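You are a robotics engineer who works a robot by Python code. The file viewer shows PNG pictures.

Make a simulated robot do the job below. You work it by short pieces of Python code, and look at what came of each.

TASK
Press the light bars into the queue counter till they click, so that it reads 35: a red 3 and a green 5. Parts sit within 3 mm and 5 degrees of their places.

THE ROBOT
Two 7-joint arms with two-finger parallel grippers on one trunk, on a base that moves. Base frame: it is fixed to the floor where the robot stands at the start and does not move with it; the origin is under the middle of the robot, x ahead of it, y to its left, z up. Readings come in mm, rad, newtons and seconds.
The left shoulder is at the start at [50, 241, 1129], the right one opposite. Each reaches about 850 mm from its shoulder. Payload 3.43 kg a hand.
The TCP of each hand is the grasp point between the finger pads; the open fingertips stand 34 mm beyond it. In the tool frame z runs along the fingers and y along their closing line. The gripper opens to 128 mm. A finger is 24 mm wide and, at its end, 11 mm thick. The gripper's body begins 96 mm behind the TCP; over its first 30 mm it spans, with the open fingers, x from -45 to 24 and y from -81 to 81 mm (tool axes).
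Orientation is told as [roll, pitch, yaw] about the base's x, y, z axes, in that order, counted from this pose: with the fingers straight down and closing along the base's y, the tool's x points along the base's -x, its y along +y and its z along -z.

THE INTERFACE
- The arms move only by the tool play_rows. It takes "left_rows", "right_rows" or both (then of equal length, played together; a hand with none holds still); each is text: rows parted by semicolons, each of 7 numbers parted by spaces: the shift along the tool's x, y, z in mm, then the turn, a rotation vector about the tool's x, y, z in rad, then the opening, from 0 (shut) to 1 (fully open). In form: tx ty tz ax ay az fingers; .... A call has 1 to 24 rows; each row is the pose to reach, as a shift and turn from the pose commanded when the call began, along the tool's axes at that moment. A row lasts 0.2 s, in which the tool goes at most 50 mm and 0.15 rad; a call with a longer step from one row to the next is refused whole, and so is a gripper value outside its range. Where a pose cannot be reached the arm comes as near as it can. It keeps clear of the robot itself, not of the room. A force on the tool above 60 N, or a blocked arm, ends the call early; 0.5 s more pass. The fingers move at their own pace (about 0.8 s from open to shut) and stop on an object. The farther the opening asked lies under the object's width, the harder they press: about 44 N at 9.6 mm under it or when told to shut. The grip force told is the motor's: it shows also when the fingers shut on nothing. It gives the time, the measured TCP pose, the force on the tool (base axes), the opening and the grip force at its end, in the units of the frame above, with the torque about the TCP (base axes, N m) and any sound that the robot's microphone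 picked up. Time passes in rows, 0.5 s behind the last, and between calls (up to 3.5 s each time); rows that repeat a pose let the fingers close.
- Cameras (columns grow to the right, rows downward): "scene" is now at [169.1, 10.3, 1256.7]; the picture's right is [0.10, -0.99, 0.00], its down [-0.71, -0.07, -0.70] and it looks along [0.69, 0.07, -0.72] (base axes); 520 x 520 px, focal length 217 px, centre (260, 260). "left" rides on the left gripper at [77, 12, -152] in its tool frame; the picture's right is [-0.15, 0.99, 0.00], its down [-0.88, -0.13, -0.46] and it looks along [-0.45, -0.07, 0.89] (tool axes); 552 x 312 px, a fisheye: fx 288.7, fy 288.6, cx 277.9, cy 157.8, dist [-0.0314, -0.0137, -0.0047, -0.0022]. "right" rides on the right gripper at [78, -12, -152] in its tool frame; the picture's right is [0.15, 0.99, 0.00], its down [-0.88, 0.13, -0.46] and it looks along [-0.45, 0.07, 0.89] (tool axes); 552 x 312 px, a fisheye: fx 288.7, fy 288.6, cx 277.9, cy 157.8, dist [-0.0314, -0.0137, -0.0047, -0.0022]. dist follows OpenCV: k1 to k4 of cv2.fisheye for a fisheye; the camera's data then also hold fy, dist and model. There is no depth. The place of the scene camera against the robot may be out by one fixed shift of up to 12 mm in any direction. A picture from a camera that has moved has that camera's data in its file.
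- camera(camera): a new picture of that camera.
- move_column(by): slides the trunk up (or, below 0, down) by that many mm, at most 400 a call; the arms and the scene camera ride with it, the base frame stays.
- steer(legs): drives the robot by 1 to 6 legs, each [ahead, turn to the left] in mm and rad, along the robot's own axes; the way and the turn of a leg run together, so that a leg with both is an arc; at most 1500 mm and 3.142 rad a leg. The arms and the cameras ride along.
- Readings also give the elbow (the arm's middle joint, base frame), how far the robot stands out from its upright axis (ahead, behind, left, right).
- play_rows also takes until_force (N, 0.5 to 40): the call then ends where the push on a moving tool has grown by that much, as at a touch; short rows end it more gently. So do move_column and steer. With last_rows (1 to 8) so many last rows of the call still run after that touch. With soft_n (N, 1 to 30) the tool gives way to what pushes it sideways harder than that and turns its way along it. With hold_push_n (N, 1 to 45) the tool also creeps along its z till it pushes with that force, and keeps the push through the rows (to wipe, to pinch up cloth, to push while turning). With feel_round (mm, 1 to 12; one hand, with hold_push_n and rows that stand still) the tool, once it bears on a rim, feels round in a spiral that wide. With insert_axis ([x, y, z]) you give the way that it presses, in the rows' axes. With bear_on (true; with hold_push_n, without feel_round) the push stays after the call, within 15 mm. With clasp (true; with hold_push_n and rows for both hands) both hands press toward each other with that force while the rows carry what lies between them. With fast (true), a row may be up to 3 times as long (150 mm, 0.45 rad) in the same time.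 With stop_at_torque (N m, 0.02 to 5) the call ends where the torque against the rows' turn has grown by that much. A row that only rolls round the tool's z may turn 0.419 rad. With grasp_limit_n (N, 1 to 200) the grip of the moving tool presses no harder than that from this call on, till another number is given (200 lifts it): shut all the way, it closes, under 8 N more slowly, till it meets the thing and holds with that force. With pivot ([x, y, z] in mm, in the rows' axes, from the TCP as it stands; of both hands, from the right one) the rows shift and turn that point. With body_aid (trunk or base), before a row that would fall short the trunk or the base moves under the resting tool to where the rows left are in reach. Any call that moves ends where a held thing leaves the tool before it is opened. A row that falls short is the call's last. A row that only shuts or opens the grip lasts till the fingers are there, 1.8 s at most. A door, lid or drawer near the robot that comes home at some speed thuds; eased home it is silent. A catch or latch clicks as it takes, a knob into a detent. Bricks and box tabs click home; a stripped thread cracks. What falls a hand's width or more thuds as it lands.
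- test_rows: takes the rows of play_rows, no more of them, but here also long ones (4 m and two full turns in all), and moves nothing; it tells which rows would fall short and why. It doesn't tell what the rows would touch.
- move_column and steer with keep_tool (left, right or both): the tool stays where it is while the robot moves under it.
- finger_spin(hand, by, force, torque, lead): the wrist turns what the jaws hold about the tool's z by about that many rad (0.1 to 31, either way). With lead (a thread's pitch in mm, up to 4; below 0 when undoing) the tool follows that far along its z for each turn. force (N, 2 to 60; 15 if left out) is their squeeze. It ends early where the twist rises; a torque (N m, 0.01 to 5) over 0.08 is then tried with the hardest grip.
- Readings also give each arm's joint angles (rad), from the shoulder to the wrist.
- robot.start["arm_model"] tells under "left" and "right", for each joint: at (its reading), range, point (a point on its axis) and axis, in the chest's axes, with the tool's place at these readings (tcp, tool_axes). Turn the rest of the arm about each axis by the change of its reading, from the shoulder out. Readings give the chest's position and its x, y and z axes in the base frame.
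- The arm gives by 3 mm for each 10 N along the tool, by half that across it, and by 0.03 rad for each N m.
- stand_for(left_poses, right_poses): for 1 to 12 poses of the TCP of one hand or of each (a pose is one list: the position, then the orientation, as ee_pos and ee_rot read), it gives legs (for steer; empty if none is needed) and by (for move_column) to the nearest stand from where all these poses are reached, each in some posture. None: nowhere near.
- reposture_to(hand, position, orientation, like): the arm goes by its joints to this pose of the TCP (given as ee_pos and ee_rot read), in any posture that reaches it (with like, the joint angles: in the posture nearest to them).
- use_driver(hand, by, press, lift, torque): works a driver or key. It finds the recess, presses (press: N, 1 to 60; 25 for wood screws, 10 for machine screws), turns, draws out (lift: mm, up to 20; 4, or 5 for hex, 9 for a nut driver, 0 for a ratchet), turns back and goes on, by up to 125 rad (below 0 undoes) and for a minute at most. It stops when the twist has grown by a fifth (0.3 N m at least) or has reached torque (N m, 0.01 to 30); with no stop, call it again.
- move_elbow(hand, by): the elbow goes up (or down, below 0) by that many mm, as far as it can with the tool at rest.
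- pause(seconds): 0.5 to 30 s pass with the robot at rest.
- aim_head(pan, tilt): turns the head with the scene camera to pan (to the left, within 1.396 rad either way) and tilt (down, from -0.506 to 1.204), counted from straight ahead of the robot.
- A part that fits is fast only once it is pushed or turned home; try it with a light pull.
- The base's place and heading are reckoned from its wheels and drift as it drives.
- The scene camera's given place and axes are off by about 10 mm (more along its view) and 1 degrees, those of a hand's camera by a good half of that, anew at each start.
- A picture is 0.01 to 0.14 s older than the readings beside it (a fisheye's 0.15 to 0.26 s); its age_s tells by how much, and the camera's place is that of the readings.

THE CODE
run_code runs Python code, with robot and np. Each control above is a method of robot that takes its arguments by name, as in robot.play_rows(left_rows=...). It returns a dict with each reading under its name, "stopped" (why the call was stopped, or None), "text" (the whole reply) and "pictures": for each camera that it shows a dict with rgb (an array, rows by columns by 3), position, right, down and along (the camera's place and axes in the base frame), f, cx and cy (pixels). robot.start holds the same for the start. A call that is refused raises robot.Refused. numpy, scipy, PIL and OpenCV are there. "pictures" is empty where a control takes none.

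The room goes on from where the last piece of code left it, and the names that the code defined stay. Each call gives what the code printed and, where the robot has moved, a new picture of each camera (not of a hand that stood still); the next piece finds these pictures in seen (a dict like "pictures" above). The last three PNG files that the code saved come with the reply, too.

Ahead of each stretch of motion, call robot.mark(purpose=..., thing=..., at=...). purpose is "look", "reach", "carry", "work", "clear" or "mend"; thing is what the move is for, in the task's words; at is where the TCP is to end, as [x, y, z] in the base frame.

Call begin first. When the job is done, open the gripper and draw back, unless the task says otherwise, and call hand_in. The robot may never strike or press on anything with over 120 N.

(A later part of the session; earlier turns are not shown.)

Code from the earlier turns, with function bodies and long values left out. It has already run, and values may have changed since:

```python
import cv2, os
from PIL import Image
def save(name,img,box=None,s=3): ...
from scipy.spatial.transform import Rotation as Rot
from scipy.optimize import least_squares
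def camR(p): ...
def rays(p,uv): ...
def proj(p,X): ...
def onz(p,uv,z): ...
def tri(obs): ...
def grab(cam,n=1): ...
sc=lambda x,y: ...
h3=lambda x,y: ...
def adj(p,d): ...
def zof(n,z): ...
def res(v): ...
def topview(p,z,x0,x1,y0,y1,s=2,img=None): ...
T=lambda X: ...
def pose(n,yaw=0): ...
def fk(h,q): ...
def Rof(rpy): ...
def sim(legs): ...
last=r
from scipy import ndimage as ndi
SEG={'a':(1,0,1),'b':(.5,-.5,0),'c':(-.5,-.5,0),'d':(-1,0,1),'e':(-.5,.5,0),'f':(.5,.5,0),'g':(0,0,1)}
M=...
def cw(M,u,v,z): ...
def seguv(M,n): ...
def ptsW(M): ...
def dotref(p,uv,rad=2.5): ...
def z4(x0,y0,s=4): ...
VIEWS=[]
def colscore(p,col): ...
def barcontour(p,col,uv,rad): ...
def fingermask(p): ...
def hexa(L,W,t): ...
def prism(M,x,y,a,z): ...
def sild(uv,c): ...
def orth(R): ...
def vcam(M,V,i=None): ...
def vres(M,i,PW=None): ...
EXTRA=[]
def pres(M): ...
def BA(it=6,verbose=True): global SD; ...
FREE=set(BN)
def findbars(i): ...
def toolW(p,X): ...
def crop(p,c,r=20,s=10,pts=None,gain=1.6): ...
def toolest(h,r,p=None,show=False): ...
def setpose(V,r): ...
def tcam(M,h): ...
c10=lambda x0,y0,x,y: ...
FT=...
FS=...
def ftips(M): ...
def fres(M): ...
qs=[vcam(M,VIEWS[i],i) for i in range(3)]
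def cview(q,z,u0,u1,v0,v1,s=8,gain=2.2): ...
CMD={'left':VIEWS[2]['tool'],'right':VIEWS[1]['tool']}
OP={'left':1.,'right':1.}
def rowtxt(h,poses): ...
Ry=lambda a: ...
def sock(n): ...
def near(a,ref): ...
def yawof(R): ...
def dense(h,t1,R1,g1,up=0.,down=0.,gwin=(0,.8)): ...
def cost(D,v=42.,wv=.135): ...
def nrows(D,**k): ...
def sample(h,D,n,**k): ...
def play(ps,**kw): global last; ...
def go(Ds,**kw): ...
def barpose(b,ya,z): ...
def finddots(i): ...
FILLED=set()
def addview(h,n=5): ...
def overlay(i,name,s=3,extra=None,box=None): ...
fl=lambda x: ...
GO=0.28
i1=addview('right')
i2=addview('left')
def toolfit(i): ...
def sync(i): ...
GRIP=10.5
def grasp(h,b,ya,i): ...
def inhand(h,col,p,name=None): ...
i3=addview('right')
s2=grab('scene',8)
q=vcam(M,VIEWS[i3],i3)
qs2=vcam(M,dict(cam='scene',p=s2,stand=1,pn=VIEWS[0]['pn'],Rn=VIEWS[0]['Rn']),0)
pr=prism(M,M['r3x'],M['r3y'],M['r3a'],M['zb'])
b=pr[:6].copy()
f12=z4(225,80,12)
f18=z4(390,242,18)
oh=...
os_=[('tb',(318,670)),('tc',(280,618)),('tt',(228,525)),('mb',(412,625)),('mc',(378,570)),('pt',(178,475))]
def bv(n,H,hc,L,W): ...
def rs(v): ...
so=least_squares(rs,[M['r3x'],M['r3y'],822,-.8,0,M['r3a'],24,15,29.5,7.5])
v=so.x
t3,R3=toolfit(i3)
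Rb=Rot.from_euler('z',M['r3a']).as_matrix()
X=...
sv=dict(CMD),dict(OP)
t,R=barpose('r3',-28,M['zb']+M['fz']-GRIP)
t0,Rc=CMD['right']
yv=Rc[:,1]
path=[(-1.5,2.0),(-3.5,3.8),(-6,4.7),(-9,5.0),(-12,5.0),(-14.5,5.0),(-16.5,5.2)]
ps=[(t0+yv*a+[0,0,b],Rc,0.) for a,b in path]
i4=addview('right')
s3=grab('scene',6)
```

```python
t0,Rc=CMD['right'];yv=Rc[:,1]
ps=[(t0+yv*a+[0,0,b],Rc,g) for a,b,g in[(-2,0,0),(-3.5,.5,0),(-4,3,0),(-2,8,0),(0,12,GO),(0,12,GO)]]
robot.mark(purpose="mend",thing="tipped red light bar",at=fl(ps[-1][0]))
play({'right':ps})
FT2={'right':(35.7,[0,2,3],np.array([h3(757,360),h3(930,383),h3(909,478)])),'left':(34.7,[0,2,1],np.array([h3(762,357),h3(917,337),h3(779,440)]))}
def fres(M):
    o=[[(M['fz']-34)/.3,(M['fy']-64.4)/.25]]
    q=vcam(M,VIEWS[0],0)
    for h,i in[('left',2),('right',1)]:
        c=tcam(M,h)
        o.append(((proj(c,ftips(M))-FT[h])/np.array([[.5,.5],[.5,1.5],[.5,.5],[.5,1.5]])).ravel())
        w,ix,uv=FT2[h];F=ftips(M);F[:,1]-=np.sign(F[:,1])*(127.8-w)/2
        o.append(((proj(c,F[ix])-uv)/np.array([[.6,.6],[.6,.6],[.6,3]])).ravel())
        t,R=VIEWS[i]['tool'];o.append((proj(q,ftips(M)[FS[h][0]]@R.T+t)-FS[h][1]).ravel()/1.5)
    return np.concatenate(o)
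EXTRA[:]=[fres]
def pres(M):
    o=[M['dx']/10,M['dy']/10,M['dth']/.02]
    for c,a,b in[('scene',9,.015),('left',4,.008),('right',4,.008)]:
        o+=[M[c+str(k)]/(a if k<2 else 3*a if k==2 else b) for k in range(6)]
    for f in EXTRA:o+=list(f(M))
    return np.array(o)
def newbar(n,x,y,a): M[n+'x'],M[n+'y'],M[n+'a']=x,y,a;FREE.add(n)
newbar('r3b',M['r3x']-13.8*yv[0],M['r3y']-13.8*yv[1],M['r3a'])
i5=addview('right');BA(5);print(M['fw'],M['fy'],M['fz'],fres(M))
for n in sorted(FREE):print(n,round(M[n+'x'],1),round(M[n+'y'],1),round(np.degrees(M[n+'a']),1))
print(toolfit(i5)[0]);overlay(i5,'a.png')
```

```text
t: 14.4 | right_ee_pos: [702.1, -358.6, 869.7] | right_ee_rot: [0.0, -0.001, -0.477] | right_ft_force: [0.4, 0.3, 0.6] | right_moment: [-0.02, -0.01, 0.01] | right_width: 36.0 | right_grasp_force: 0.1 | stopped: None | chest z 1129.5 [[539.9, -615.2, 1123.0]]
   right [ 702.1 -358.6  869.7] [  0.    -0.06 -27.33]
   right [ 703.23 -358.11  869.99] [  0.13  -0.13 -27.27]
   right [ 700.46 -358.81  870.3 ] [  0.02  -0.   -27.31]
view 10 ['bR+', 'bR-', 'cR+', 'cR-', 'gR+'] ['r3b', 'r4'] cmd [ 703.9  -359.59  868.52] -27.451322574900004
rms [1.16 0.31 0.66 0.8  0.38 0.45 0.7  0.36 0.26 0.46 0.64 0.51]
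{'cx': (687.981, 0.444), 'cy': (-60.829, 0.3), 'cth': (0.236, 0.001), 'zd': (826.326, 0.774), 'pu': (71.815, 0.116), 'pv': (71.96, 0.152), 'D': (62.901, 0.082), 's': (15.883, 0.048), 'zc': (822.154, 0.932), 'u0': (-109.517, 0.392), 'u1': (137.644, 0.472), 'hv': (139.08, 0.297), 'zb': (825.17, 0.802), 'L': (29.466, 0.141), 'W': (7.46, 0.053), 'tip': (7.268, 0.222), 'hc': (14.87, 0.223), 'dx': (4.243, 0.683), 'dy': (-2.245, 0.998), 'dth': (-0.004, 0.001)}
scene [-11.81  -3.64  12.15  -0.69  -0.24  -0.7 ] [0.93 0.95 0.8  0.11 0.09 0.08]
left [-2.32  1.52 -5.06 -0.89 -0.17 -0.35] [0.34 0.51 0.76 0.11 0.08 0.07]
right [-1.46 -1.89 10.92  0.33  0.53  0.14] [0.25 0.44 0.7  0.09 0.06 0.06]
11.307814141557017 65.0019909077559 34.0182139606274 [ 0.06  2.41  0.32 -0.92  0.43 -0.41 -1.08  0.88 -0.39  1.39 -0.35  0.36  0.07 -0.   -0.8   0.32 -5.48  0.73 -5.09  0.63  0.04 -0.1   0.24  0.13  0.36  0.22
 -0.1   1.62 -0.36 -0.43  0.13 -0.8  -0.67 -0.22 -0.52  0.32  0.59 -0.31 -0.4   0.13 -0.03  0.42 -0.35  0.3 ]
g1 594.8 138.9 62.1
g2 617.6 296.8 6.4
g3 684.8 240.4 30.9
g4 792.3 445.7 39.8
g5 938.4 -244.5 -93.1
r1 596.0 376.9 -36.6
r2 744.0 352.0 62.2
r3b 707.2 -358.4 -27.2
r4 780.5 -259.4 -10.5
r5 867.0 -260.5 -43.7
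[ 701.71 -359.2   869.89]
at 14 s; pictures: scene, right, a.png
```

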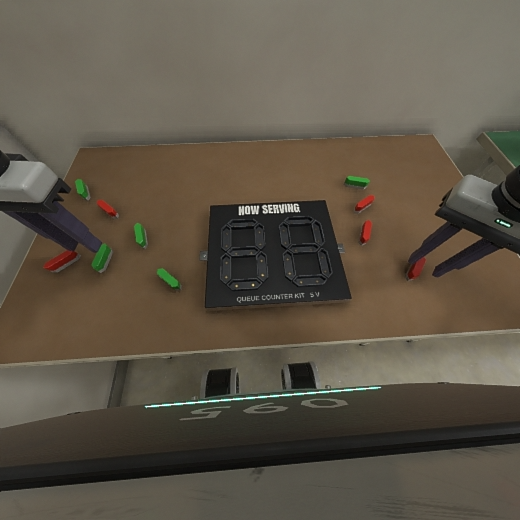

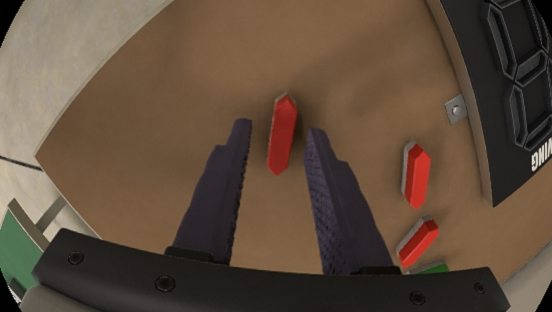

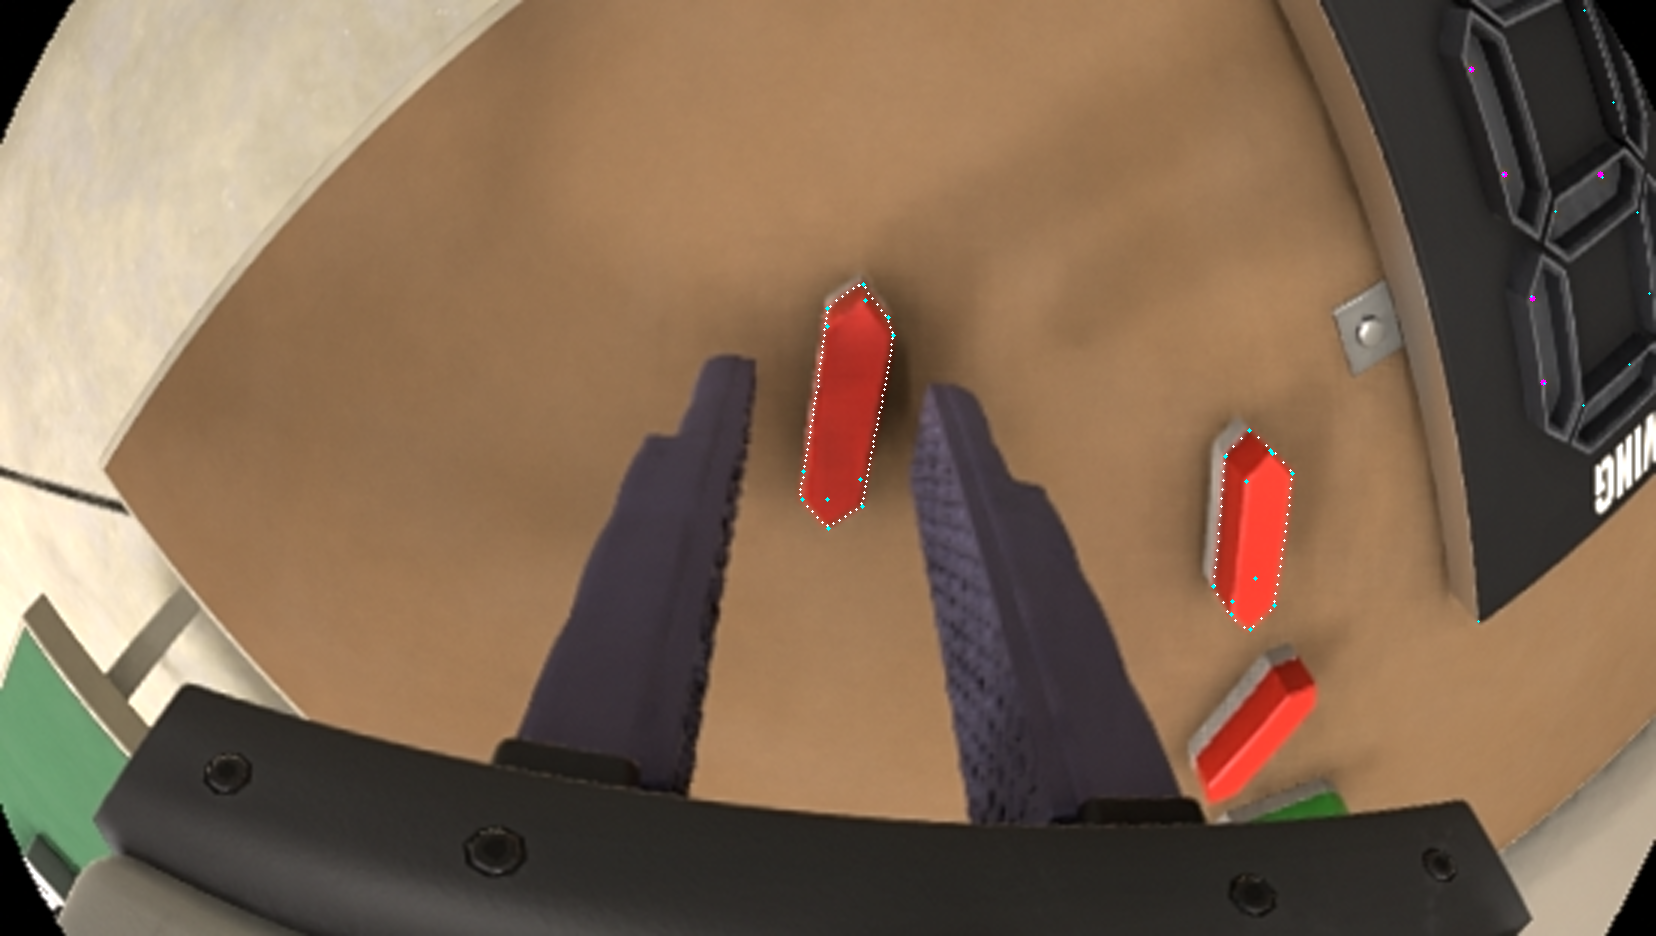

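```python
FS['left']=([2,3],FS['left'][1][2:])
EXTRA[:]=[fres,lambda M:[(M['zb']+M['fz']-856.5)/.4]]
BA(4);print(M['fw'],M['fy'],M['fz'],fres(M))
GRIP=10.5
def grasp(h,b,ya,i,purpose="reach"):
    sync(i);t,R=barpose(b,ya,M['zb']+M['fz']-GRIP)
    robot.mark(purpose=purpose,thing=('red' if b[0]=='r' else 'green')+" light bar",at=fl(t))
    ps=sample(h,dense(h,t,R,OP[h],down=15),4)+[(t,R,.2),(t,R,0.)]
    FREE.discard(b)
    return play({h:ps})
r=grasp('right','r3b',-28,i5,"mend")
p=grab('right',4);toolest('right',last,p,True);print(CMD['right'][0])
Image.fromarray(crop(p,(278,140),60,9,None,1.3)).save('a.png')
```

```text
rms [0.66 0.27 0.67 0.79 0.36 0.44 0.7  0.36 0.26 0.46 0.64 0.51]
{'cx': (688.983, 0.402), 'cy': (-61.084, 0.299), 'cth': (0.236, 0.001), 'zd': (824.245, 0.496), 'pu': (71.863, 0.111), 'pv': (71.975, 0.15), 'D': (62.912, 0.079), 's': (15.893, 0.047), 'zc': (820.087, 0.713), 'u0': (-109.614, 0.389), 'u1': (137.698, 0.469), 'hv': (139.119, 0.292), 'zb': (822.907, 0.462), 'L': (29.527, 0.138), 'W': (7.481, 0.052), 'tip': (7.287, 0.223), 'hc': (14.821, 0.222), 'dx': (3.727, 0.67), 'dy': (-2.433, 0.998), 'dth': (-0.004, 0.001)}
scene [-8.15 -5.02 14.31 -0.72 -0.26 -0.64] [0.98 1.01 0.77 0.11 0.09 0.08]
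left [-2.43  1.41 -3.28 -0.91 -0.14 -0.32] [0.33 0.5  0.66 0.11 0.08 0.07]
right [-1.49 -2.07 12.94  0.3   0.51  0.17] [0.25 0.43 0.55 0.09 0.06 0.06]
11.143227816594381 64.5345549792494 33.991123588764324 [-0.03  0.54  0.07 -0.89  0.11 -0.51 -0.87  0.74 -0.19  1.23  0.37  0.22 -0.67  0.02 -0.16  0.24 -1.28 -0.58 -1.07 -0.28 -0.06  0.24 -0.45  1.54  0.47 -0.42
  1.03 -0.88  0.23 -0.11 -0.97  0.2   0.22 -0.37 -0.26 -0.46  0.14 -0.12 -0.21 -0.26]
t: 16.4 | right_ee_pos: [708.7, -359.1, 844.9] | right_ee_rot: [0.0, -0.001, -0.477] | right_ft_force: [-0.2, -0.2, 0.7] | right_mean force: [-0.09, -0.18, 0.03] | right_moment: [-0.03, 0.01, 0.02] | right_width: 13.8 | right_grasp_force: 44.6 | stopped: None | chest z 1129.5 [[550.6, -610.3, 1118.9]]
   right [ 708.7 -359.1  844.9] [  0.    -0.06 -27.33]
   right [ 709.53 -358.05  845.28] [  0.03  -0.06 -27.35]
   right [ 707.34 -358.08  845.68] [ -0.02  -0.06 -27.31]
[ 708.13 -358.88  846.4 ]
at 16 s; pictures: scene, right, a.png
```

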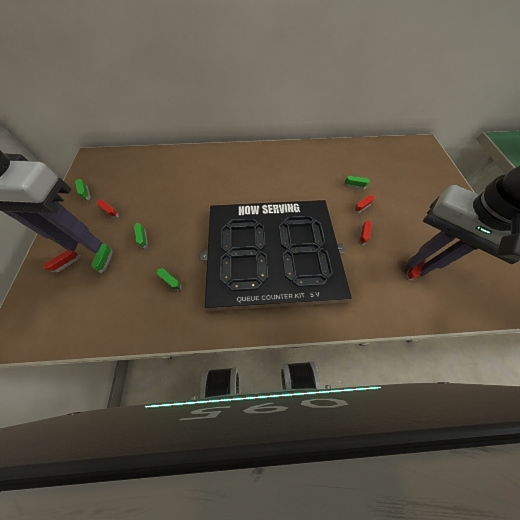

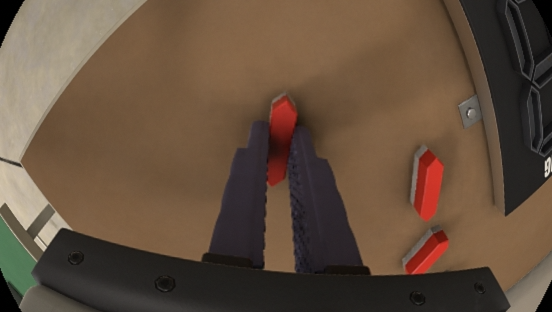

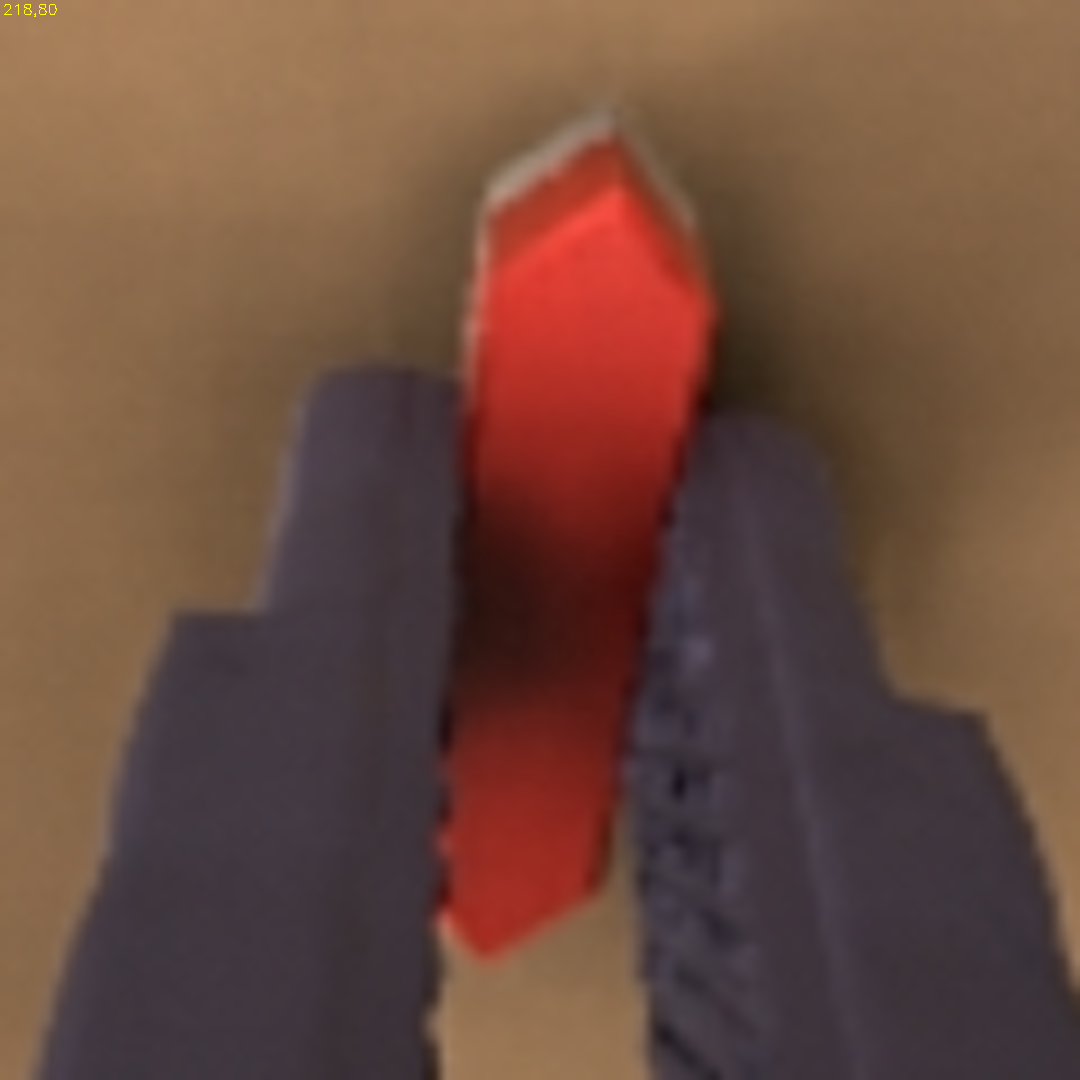

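```python
HB=23.3;RIM=10.3
def edgepts(p,col,uv,rng=4):
    s=ndi.gaussian_filter(colscore(p,col),.5);fm=fingermask(p)
    hv=uv[cv2.convexHull(uv.astype(np.float32),returnPoints=False)[:,0]];out=[];ts=np.arange(-rng,rng+.01,.1)
    for a,b in zip(hv,np.roll(hv,-1,0)):
        l=np.linalg.norm(b-a)
        if l<8:continue
        e=(b-a)/l;n=np.array([e[1],-e[0]]);n*=np.sign(n@(a-hv.mean(0)))
        for k in np.arange(2,l-2,1.2):
            c=a+e*k;P=c+ts[:,None]*n;pr=ndi.map_coordinates(s,[P[:,1],P[:,0]],order=1);hi,lo=pr[:25].max(),pr[-8:].mean()
            if hi-lo<22 or hi<18:continue
            g=ndi.gaussian_filter1d(pr,4,order=1);j=np.argmin(g)
            hi,lo=pr[max(j-17,0)],pr[min(j+17,len(ts)-1)];seg=slice(max(j-17,0),j+18)
            j=seg.start+np.argmin(abs(pr[seg]-(hi+lo)/2))
            x,y=P[j].round().astype(int)
            if 0<=y<fm.shape[0] and 0<=x<fm.shape[1] and not fm[y,x]:out.append(P[j])
    return np.array(out)
def hprism(v):
    X=prism(M,v[0],v[1],v[3],0);X[:,2]=v[2]-X[:,2];return X
def inhand(h,col,p,z0,name=None,zs=.6):
    c=tcam(M,h);v=np.array([0,0,z0,0.])
    for rng in(6,4,4):
        ct=edgepts(p,col,proj(c,hprism(v)),rng)
        so=least_squares(lambda v:np.r_[sild(proj(c,hprism(v)),ct),v[1]/1.,(v[2]-z0)/zs,v[3]/.02],v,loss='soft_l1');v=so.x
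    print('in hand x,y,ztop,deg',v*[1,1,1,57.3],'rms',np.sqrt(np.mean(so.fun**2)).round(2),len(ct))
    if name:Image.fromarray(np.hstack([crop(p,(280,135),55,7,proj(c,hprism(v)),1.3),crop(p,(280,135),55,7,ct,1.3)])).save(name)
    return v
IH={}
def clearance(h,D,low):
    # lowest gap between the carried bar / fingertips and what lies under them
    Pp=D[0];m=1e9
    obs=[(M[n+'x'],M[n+'y'],M[n+'a'],M['zb']) for n in FREE]+[(*sock(s)[0][:2],sock(s)[1],M['zd']+(HB if s in FILLED else RIM)) for s in[k+d for k in SEG for d in'LR']]
    for t,rv,g in list(zip(*D))[::4]:
        R=CMD[h][1]@Rot.from_rotvec(rv).as_matrix();w=max(g*64,7)
        F=[[x,s*y,34] for x in(-12,0,12) for y in(w,w+11) for s in(-1,1)]+([[x,y,low] for x,y in hexa(29.5,7.5,7.5)]+[[x,y,low] for x in(-11,0,11) for y in(-7.5,7.5)] if low else [])
        F=np.array(F)@R.T+t
        for x,y,a,z in obs:
            d=F[:,:2]-[x,y];al=abs(d@[np.cos(a),np.sin(a)]);ac=abs(d@[-np.sin(a),np.cos(a)])
            lat=np.maximum(np.maximum(ac-7.5,(al+ac-29.5)/1.414),0);m=min(m,np.hypot(lat,np.maximum(F[:,2]-z,0)).min())
    return m
def toolfor(h,s,yb,above):
    X,a=sock(s);v=IH[h];R=Ry(near(a,np.radians(yb))+v[3])
    return X+[0,0,above]-R@[v[0],v[1],v[2]+HB],R
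CN={'r':'red','g':'green'}
def carry(h,col,s,yb,up=115,down=65):
    p=grab(h,4);t,R=toolest(h,last,p);IH[h]=inhand(h,col,p,t[2]-M['zb'])
    assert 12<last[h+'_width']<16
    CMD[h]=((t+CMD[h][0])/2,CMD[h][1])
    t,R=toolfor(h,s,yb,RIM+7);D=dense(h,t,R,0.,up=up,down=down);c=clearance(h,D,IH[h][2]+HB);print('clearance',c,'peak',D[0][:,2].max());assert c>6
    robot.mark(purpose="carry",thing=CN[col]+" light bar",at=fl(t))
    go({h:D});i=addview(h);BA(2,False);check(h,col,s,yb,i);return i
def check(h,col,s,yb,i):
    IH[h]=inhand(h,col,VIEWS[i]['p'],IH[h][2]);t,R=toolfit(i);t1,R1=toolfor(h,s,yb,RIM+7)
    print('tool',t,'needed shift (tool axes)',R.T@(t1-t),'turn',np.degrees(Rot.from_matrix(R.T@R1).as_rotvec()))
    q=vcam(M,VIEWS[i],i);X,a=sock(s);rim=hexa(33,10,10)@np.array([[np.cos(a),np.sin(a)],[-np.sin(a),np.cos(a)]])+X[:2]
    overlay(i,'a.png',5,[(proj(tcam(M,h),hprism(IH[h])),(0,255,255)),(proj(q,np.c_[rim,np.full(6,X[2]+RIM)]),(255,255,0))],box=(130,0,430,230))
i6=carry('right','r','cL',13)
```

```text
in hand x,y,ztop,deg [-0.17  0.75 23.67 -1.33] rms 1.16 99
clearance 8.456356800003164 peak 935.3360510559702
t: 19.0 | right_ee_pos: [649.2, -44.3, 887.7] | right_ee_rot: [0.001, 0.006, 0.207] | right_ft_force: [0.5, -0.4, -0.2] | right_moment: [0.02, 0.0, 0.03] | right_width: 13.8 | right_grasp_force: 43.7 | stopped: None | chest z 1129.7 [[721.7, -337.1, 1126.7]]
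   right [649.2 -44.3 887.7] [ 0.06  0.34 11.86]
   right [650.36 -44.45 889.43] [ 0.    0.32 11.84]
   right [648.94 -42.9  888.21] [ 0.13  0.38 11.93]
view 11 ['dL+', 'dL-', 'eL+', 'eL-', 'fL-', 'gL+'] ['g1', 'g2', 'r4', 'r5'] cmd [647.75 -44.06 888.51] 12.171595717388639
rms [0.64 0.27 0.68 0.79 0.36 0.44 0.71 0.39 0.28 0.5  0.66 0.53 1.6 ]
in hand x,y,ztop,deg [ 0.22  0.16 22.6   0.03] rms 0.46 61
tool [650.03 -46.31 892.94] needed shift (tool axes) [1.31 3.99 5.54] turn [-0.15 -0.24 -1.63]
at 19 s; pictures: scene, right, a.png
```

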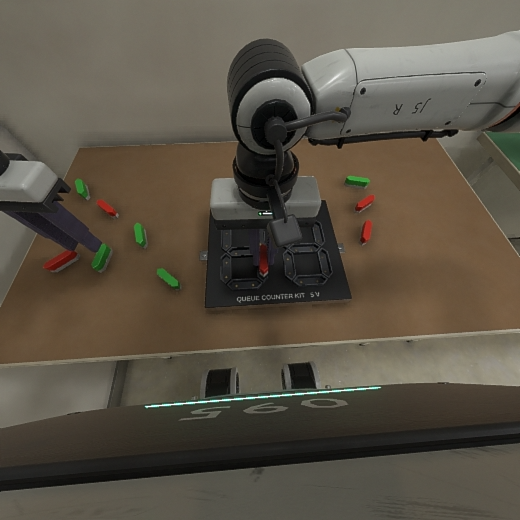

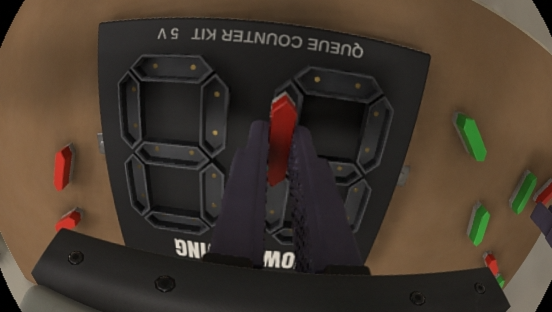

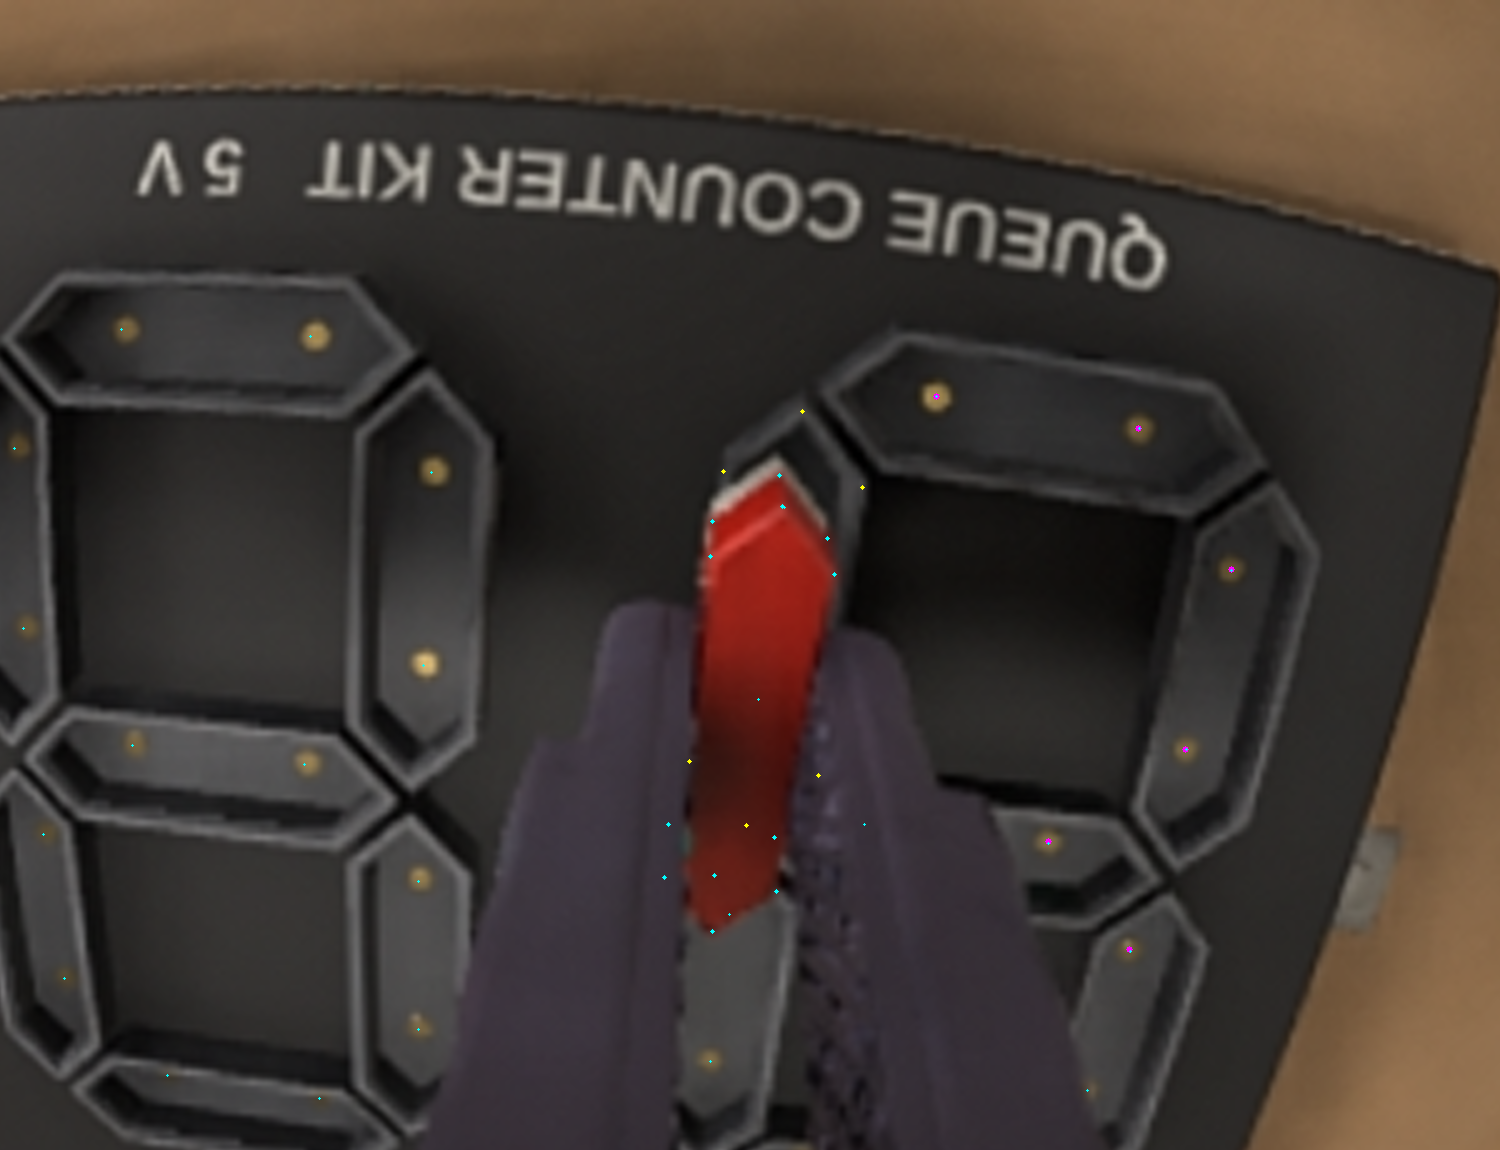

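```python
BODY={'right':[(0,262),(30,268),(60,226),(130,248),(200,262),(280,272),(380,273),(490,265),(552,312),(0,312)],'left':[(0,312),(75,275),(97,240),(190,240),(280,233),(380,220),(475,200),(552,250),(552,312)]}
def geomask(h,w):
    m=np.zeros((312,552),np.uint8);cv2.fillPoly(m,[np.array(BODY[h],np.int32)],1);c=tcam(M,h)
    for s in(-1,1):
        for sec in([(34,10.5,11.5),(-2,12,12)],[(-2,15,12),(-85,19,13)]):
            X=[[x*fw,s*(w/2+y*t),z] for z,t,fw in sec for x in(-1,1) for y in(0,1)]
            cv2.fillConvexPoly(m,cv2.convexHull(proj(c,X).round().astype(np.int32)),1)
    return m>0
def fingermask(p):
    if 'fm' not in p:
        im=ndi.gaussian_filter(p['rgbf'],(1,1,0));m=(im[...,2]>im[...,1]*1.15+1)&(im[...,0]>im[...,1]*1.05+1)&(im[...,0]<im[...,2]*1.2)
        m=ndi.binary_opening(m,iterations=2)
        if 'h' in p:m|=geomask(p['h'],p.get('w',127.8))
        p['fm']=ndi.binary_dilation(m,iterations=3)
    return p['fm']
_grab=grab
def grab(cam,n=1):
    p=_grab(cam,n)
    if cam!='scene':p['h']=cam;p['w']=last[cam+'_width']
    return p
def findbars(i):
    V=VIEWS[i];q=vcam(M,V,i);H,W=V['p']['rgb'].shape[:2];V['bars']={};fm=fingermask(V['p'])
    for n in FREE:
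        pr=proj(q,prism(M,M[n+'x'],M[n+'y'],M[n+'a'],M['zb']));uv=pr.mean(0)
        if pr.min()<2 or pr[:,0].max()>W-12 or pr[:,1].max()>H-3:continue
        ix=pr.round().astype(int)
        if fm[ix[:,1],ix[:,0]].any():continue
        c=barcontour(V['p'],n[0],uv,8)
        if c is not None and len(c)>30:V['bars'][n]=c
p=VIEWS[i6]['p'];p.pop('fm');p['h']='right';p['w']=13.8
for k in range(6):M['v%d_%d'%(i6,k)]=0.
finddots(i6);findbars(i6);BA(2,False);finddots(i6);BA(3);print(sorted(VIEWS[i6]['pts']),list(VIEWS[i6]['bars']))
IH['right'][2]=22.4
check('right','r','cL',13,i6)
im=p['rgb'].copy();im[p['fm']^ndi.binary_erosion(p['fm'])]=255;save('b.png',im,s=2)
```

```text
rms [0.65 0.27 0.68 0.79 0.36 0.43 0.71 0.4  0.3  0.51 0.66 0.53 1.03]
rms [0.67 0.27 0.7  0.78 0.36 0.42 0.73 0.41 0.31 0.54 0.66 0.55 0.78]
{'cx': (688.949, 0.382), 'cy': (-60.32, 0.273), 'cth': (0.234, 0.001), 'zd': (823.984, 0.486), 'pu': (71.908, 0.099), 'pv': (71.874, 0.128), 'D': (62.854, 0.073), 's': (15.921, 0.04), 'zc': (819.917, 0.711), 'u0': (-109.748, 0.387), 'u1': (137.894, 0.47), 'hv': (139.226, 0.291), 'zb': (822.545, 0.461), 'L': (29.6, 0.132), 'W': (7.51, 0.05), 'tip': (7.323, 0.212), 'hc': (14.881, 0.201), 'dx': (3.36, 0.655), 'dy': (-0.46, 0.943), 'dth': (-0.005, 0.001)}
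scene [-9.11 -4.79 14.57 -0.68 -0.13 -0.59] [0.96 1.01 0.76 0.11 0.09 0.08]
left [-2.42  0.89 -3.43 -1.04 -0.14 -0.26] [0.33 0.5  0.65 0.11 0.08 0.07]
right [-0.39 -2.12 10.92  0.22  0.18  0.13] [0.22 0.4  0.52 0.08 0.05 0.06]
['aR+', 'aR-', 'bL+', 'bR+', 'bR-', 'cR+', 'cR-', 'dL+', 'dL-', 'dR+', 'dR-', 'eL+', 'eL-', 'eR+', 'eR-', 'fL-', 'fR-', 'gL+', 'gR+', 'gR-'] ['r4', 'g1', 'g2', 'g3']
in hand x,y,ztop,deg [ 0.45  0.37 22.44 -0.69] rms 0.25 46
tool [650.11 -46.48 893.45] needed shift (tool axes) [1.01 4.07 6.41] turn [-0.17 -0.25 -0.87]
at 19 s; pictures: a.png, b.png
```

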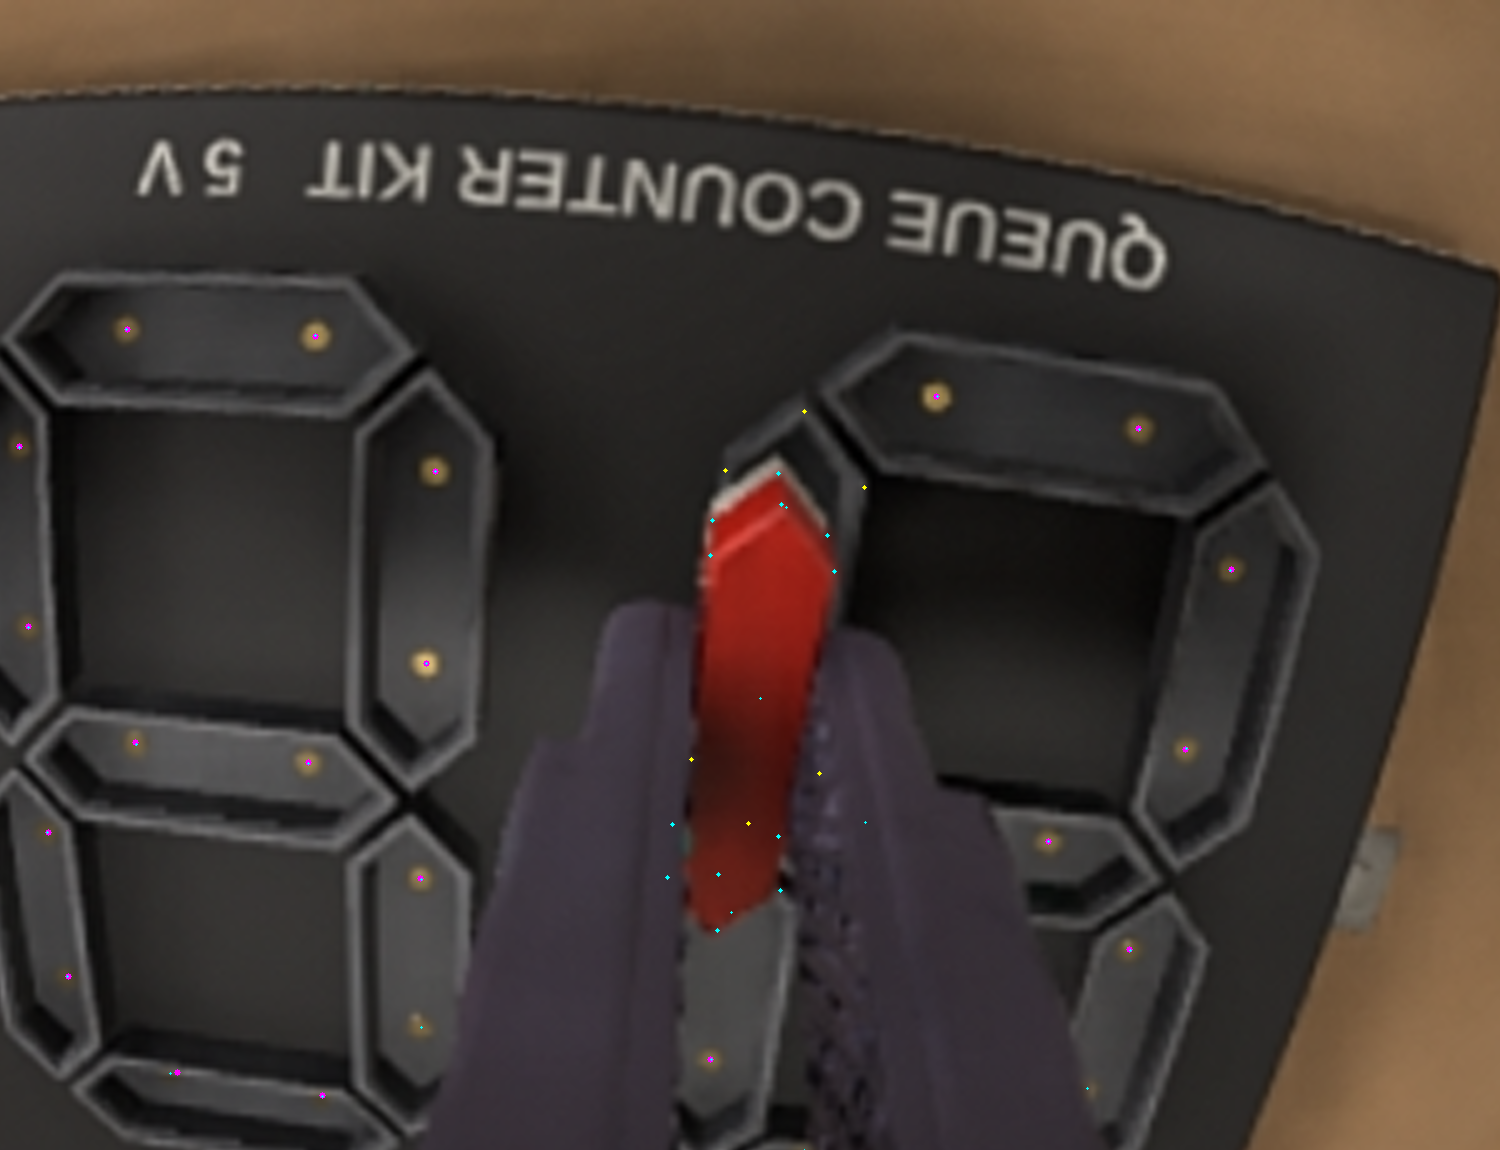

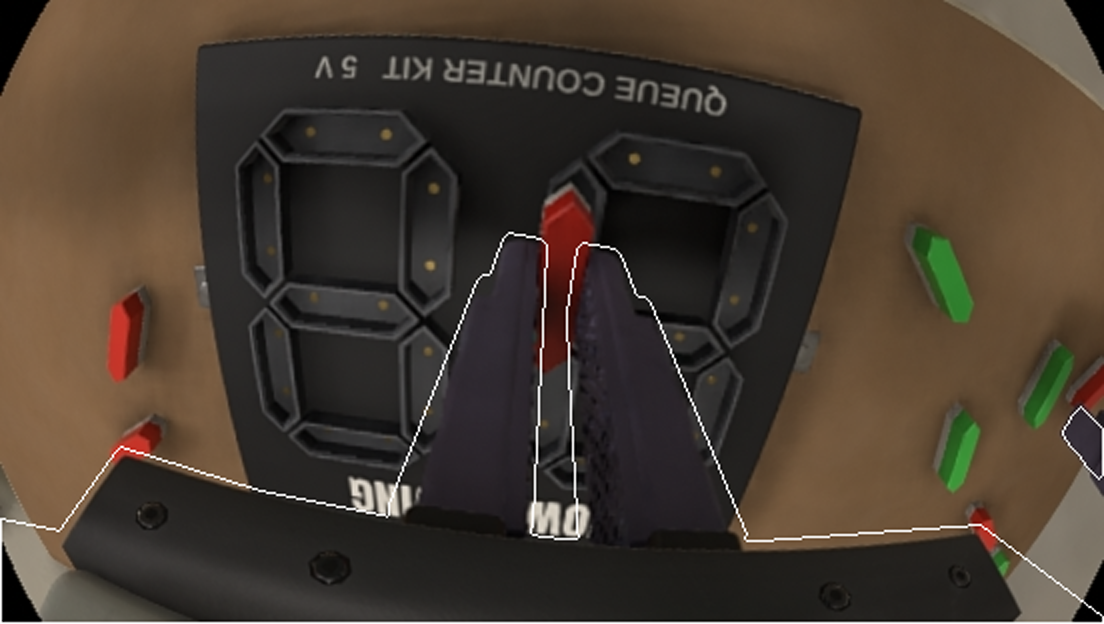

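```python
def pnp(p,i):
    V=dict(VIEWS[i]);V['p']=p;VIEWS.append(V);j=len(VIEWS)-1
    finddots(j);VIEWS.pop()
    return {n:(V['pts'][n]-VIEWS[i]['pts'][n]).round(1) for n in list(V['pts'])[:14:2] if n in VIEWS[i]['pts']}
print(VIEWS[i6]['p']['position'],VIEWS[i6]['p']['age_s'])
for k in range(3):
    p=grab('right',1);print(p['age_s'],p['position'],pnp(p,i6))
p=grab('left',3);print(p['age_s'],p['position'],VIEWS[i2]['p']['position'],pnp(p,i2))
for i in range(len(VIEWS)):print(i,np.array([M['v%d_%d'%(i,k)] for k in range(6)])*[1,1,1,57,57,57])
```

```text
[ 576.6  -70.5 1040.9] 0.238
0.238 [ 576.6  -70.5 1040.9] {'dL+': array([0., 0.]), 'eL+': array([-0.,  0.]), 'fL-': array([-0.1, -0. ])}
0.238 [ 576.6  -70.5 1040.9] {'dL+': array([ 0., -0.]), 'eL+': array([0., 0.]), 'fL-': array([-0., -0.])}
0.238 [ 576.6  -70.5 1040.9] {'dL+': array([-0.,  0.]), 'eL+': array([ 0., -0.]), 'fL-': array([-0.,  0.])}
0.176 [ 537.3  299.7 1047.3] [ 537.9  299.1 1046.4] {'dL+': array([-0.2, -0.2]), 'gL+': array([-0. ,  0.1])}
0 [ 0.24  0.22  1.04 -0.02  0.03  0.02]
1 [ 0.32 -0.43  1.37 -0.02  0.13  0.05]
2 [ 0.65 -0.64  0.11 -0.01  0.01 -0.02]
3 [ 0.71  0.61  0.8  -0.05  0.05 -0.02]
4 [ 0.03 -0.23  0.05  0.02  0.   -0.  ]
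5 [ 0.17 -0.35  1.01  0.04  0.05  0.04]
6 [-0.31 -0.19 -0.2   0.02  0.   -0.  ]
7 [ 1.23  0.34 -0.08 -0.    0.06  0.01]
8 [-0.05 -0.83  0.95 -0.   -0.02 -0.05]
9 [ 0.91  0.53 -0.06 -0.    0.04  0.04]
10 [-0.74 -0.31  0.54  0.02 -0.02  0.02]
11 [-1.98  1.79 -4.61 -0.06 -0.24 -0.09]
at 19 s; pictures: none, as the robot has not moved
```

```python
VIEWS[i6]['ps']=np.array([10,10,10,.02,.02,.02])
for i in(i1,i2,i4):VIEWS[i]['ps']=np.array([3,3,4,.005,.005,.005])
BA(4)
for i in range(len(VIEWS)):print(i,np.array([M['v%d_%d'%(i,k)] for k in range(6)])*[1,1,1,57,57,57])
def nrows(D,**k): return max(4,int(np.ceil(cost(D,**k)[-1]+2.9)))
def sample(h,D,n,**k):
    c=cost(D,**k);sp=np.ones(n);sp[0]=.45
    if n>5:sp[1]=.85;sp[-3]=.65
    sp[-2]=.22;sp[-1]=.005
    cs=np.cumsum(sp)/sp.sum()*c[-1];ip=lambda A:np.array([np.interp(cs,c,A[:,j]) for j in range(A.shape[1])]).T
    return [(t,CMD[h][1]@Rot.from_rotvec(r).as_matrix(),g[0]) for t,r,g in zip(ip(D[0]),ip(D[1]),ip(D[2][:,None]))]
def inhand(h,col,p,z0,name=None,zs=.5):
    c=tcam(M,h);v=np.array([0,0,z0,0.])
    for rng in(6,4,4):
        ct=edgepts(p,col,proj(c,hprism(v)),rng)
        so=least_squares(lambda v:np.r_[sild(proj(c,hprism(v)),ct),v[1]/1.,(v[2]-z0)/zs,v[3]/.003],v,loss='soft_l1');v=so.x
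    print('in hand x,y,ztop,deg',v*[1,1,1,57.3],'rms',np.sqrt(np.mean(so.fun**2)).round(2),len(ct))
    return v
h='right';IH[h]=inhand(h,'r',VIEWS[i6]['p'],22.4)
CMD[h]=VIEWS[i6]['tool'];t,R=toolfor(h,'cL',13,RIM+3.5)
robot.mark(purpose="carry",thing="red light bar",at=fl(t))
play({h:sample(h,dense(h,t,R,0.),3)})
i7=addview(h);BA(3);check(h,'r','cL',13,i7)
```

```text
rms [0.65 0.26 0.67 0.79 0.35 0.44 0.7  0.34 0.24 0.44 0.5  0.51 0.38]
{'cx': (689.423, 0.474), 'cy': (-60.662, 0.371), 'cth': (0.235, 0.001), 'zd': (824.195, 0.495), 'pu': (71.944, 0.112), 'pv': (71.958, 0.138), 'D': (62.909, 0.085), 's': (15.927, 0.042), 'zc': (820.007, 0.717), 'u0': (-109.694, 0.396), 'u1': (137.826, 0.48), 'hv': (139.16, 0.305), 'zb': (822.86, 0.469), 'L': (29.55, 0.134), 'W': (7.47, 0.051), 'tip': (7.31, 0.212), 'hc': (14.874, 0.203), 'dx': (3.59, 0.732), 'dy': (-1.892, 1.061), 'dth': (-0.004, 0.001)}
scene [-7.99 -4.98 14.62 -0.7  -0.25 -0.62] [1.03 1.02 0.79 0.11 0.1  0.09]
left [-2.62  1.1  -3.21 -1.   -0.09 -0.29] [0.37 0.52 0.71 0.11 0.09 0.09]
right [-1.42 -2.34 13.07  0.22  0.49  0.18] [0.27 0.43 0.57 0.09 0.07 0.07]
0 [ 0.48 -0.07  1.   -0.01  0.03  0.  ]
1 [-0.14 -0.01  0.15  0.    0.01  0.04]
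2 [ 0.39 -0.19 -0.35 -0.01  0.   -0.02]
3 [ 0.57  0.44  0.46 -0.04  0.05  0.  ]
4 [ 0.27 -0.06 -0.16  0.    0.02 -0.  ]
5 [-0.09 -0.01  0.15  0.01 -0.02 -0.01]
6 [-0.17  0.76 -0.56  0.15  0.02 -0.  ]
7 [ 1.14  1.01 -0.8   0.09  0.07  0.  ]
8 [ 0.28 -0.35  0.39 -0.01 -0.01 -0.04]
9 [ 0.54  0.55  0.09 -0.02  0.29  0.2 ]
10 [-0.44  0.16 -0.02  0.01 -0.01  0.03]
11 [-1.18  2.47 -7.27 -0.05 -0.58 -0.2 ]
in hand x,y,ztop,deg [ 0.22  0.09 22.54 -0.01] rms 0.27 47
t: 19.6 | right_ee_pos: [648.9, -42.8, 884.8] | right_ee_rot: [0.003, 0.001, 0.237] | right_ft_force: [0.9, -0.2, -0.3] | right_moment: [0.02, -0.01, -0.01] | right_width: 13.8 | right_grasp_force: 43.7 | stopped: None | chest z 1129.7 [[721.2, -334.0, 1123.8]]
   right [648.9 -42.8 884.8] [ 0.17  0.06 13.58]
   right [647.96 -42.49 884.94] [ 0.15  0.05 13.68]
   right [647.24 -41.56 883.97] [ 0.18  0.05 13.62]
view 12 ['aL-', 'aR-', 'bR+', 'bR-', 'cR+', 'cR-', 'dL+', 'dL-', 'dR+', 'dR-', 'eL+', 'eL-', 'eR+', 'eR-', 'fL-', 'fR+', 'fR-', 'gR+', 'gR-'] ['g1', 'g2', 'g3', 'r4'] cmd [648.41 -42.88 883.83] 13.46325677042579
rms [0.63 0.26 0.67 0.79 0.35 0.45 0.7  0.35 0.24 0.44 0.51 0.51 0.38 0.44]
{'cx': (689.337, 0.429), 'cy': (-60.567, 0.324), 'cth': (0.235, 0.001), 'zd': (824.195, 0.488), 'pu': (71.961, 0.105), 'pv': (71.919, 0.125), 'D': (62.92, 0.081), 's': (15.93, 0.037), 'zc': (819.99, 0.716), 'u0': (-109.732, 0.394), 'u1': (137.877, 0.479), 'hv': (139.199, 0.304), 'zb': (822.802, 0.467), 'L': (29.564, 0.129), 'W': (7.461, 0.049), 'tip': (7.329, 0.202), 'hc': (14.885, 0.186), 'dx': (3.333, 0.702), 'dy': (-2.02, 0.986), 'dth': (-0.003, 0.001)}
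scene [-7.94 -4.96 14.59 -0.7  -0.24 -0.62] [0.99 1.01 0.79 0.11 0.09 0.08]
left [-2.65  1.08 -3.35 -1.   -0.08 -0.3 ] [0.36 0.51 0.7  0.11 0.09 0.08]
right [-1.21 -2.42 12.85  0.19  0.43  0.18] [0.23 0.4  0.53 0.08 0.06 0.07]
in hand x,y,ztop,deg [ 0.21  0.08 22.55 -0.03] rms 0.27 46
tool [648.48 -42.8  884.75] needed shift (tool axes) [ 0.18  0.07 -2.59] turn [ 0.1  -0.03  0.1 ]
at 20 s; pictures: scene, right, a.png
```

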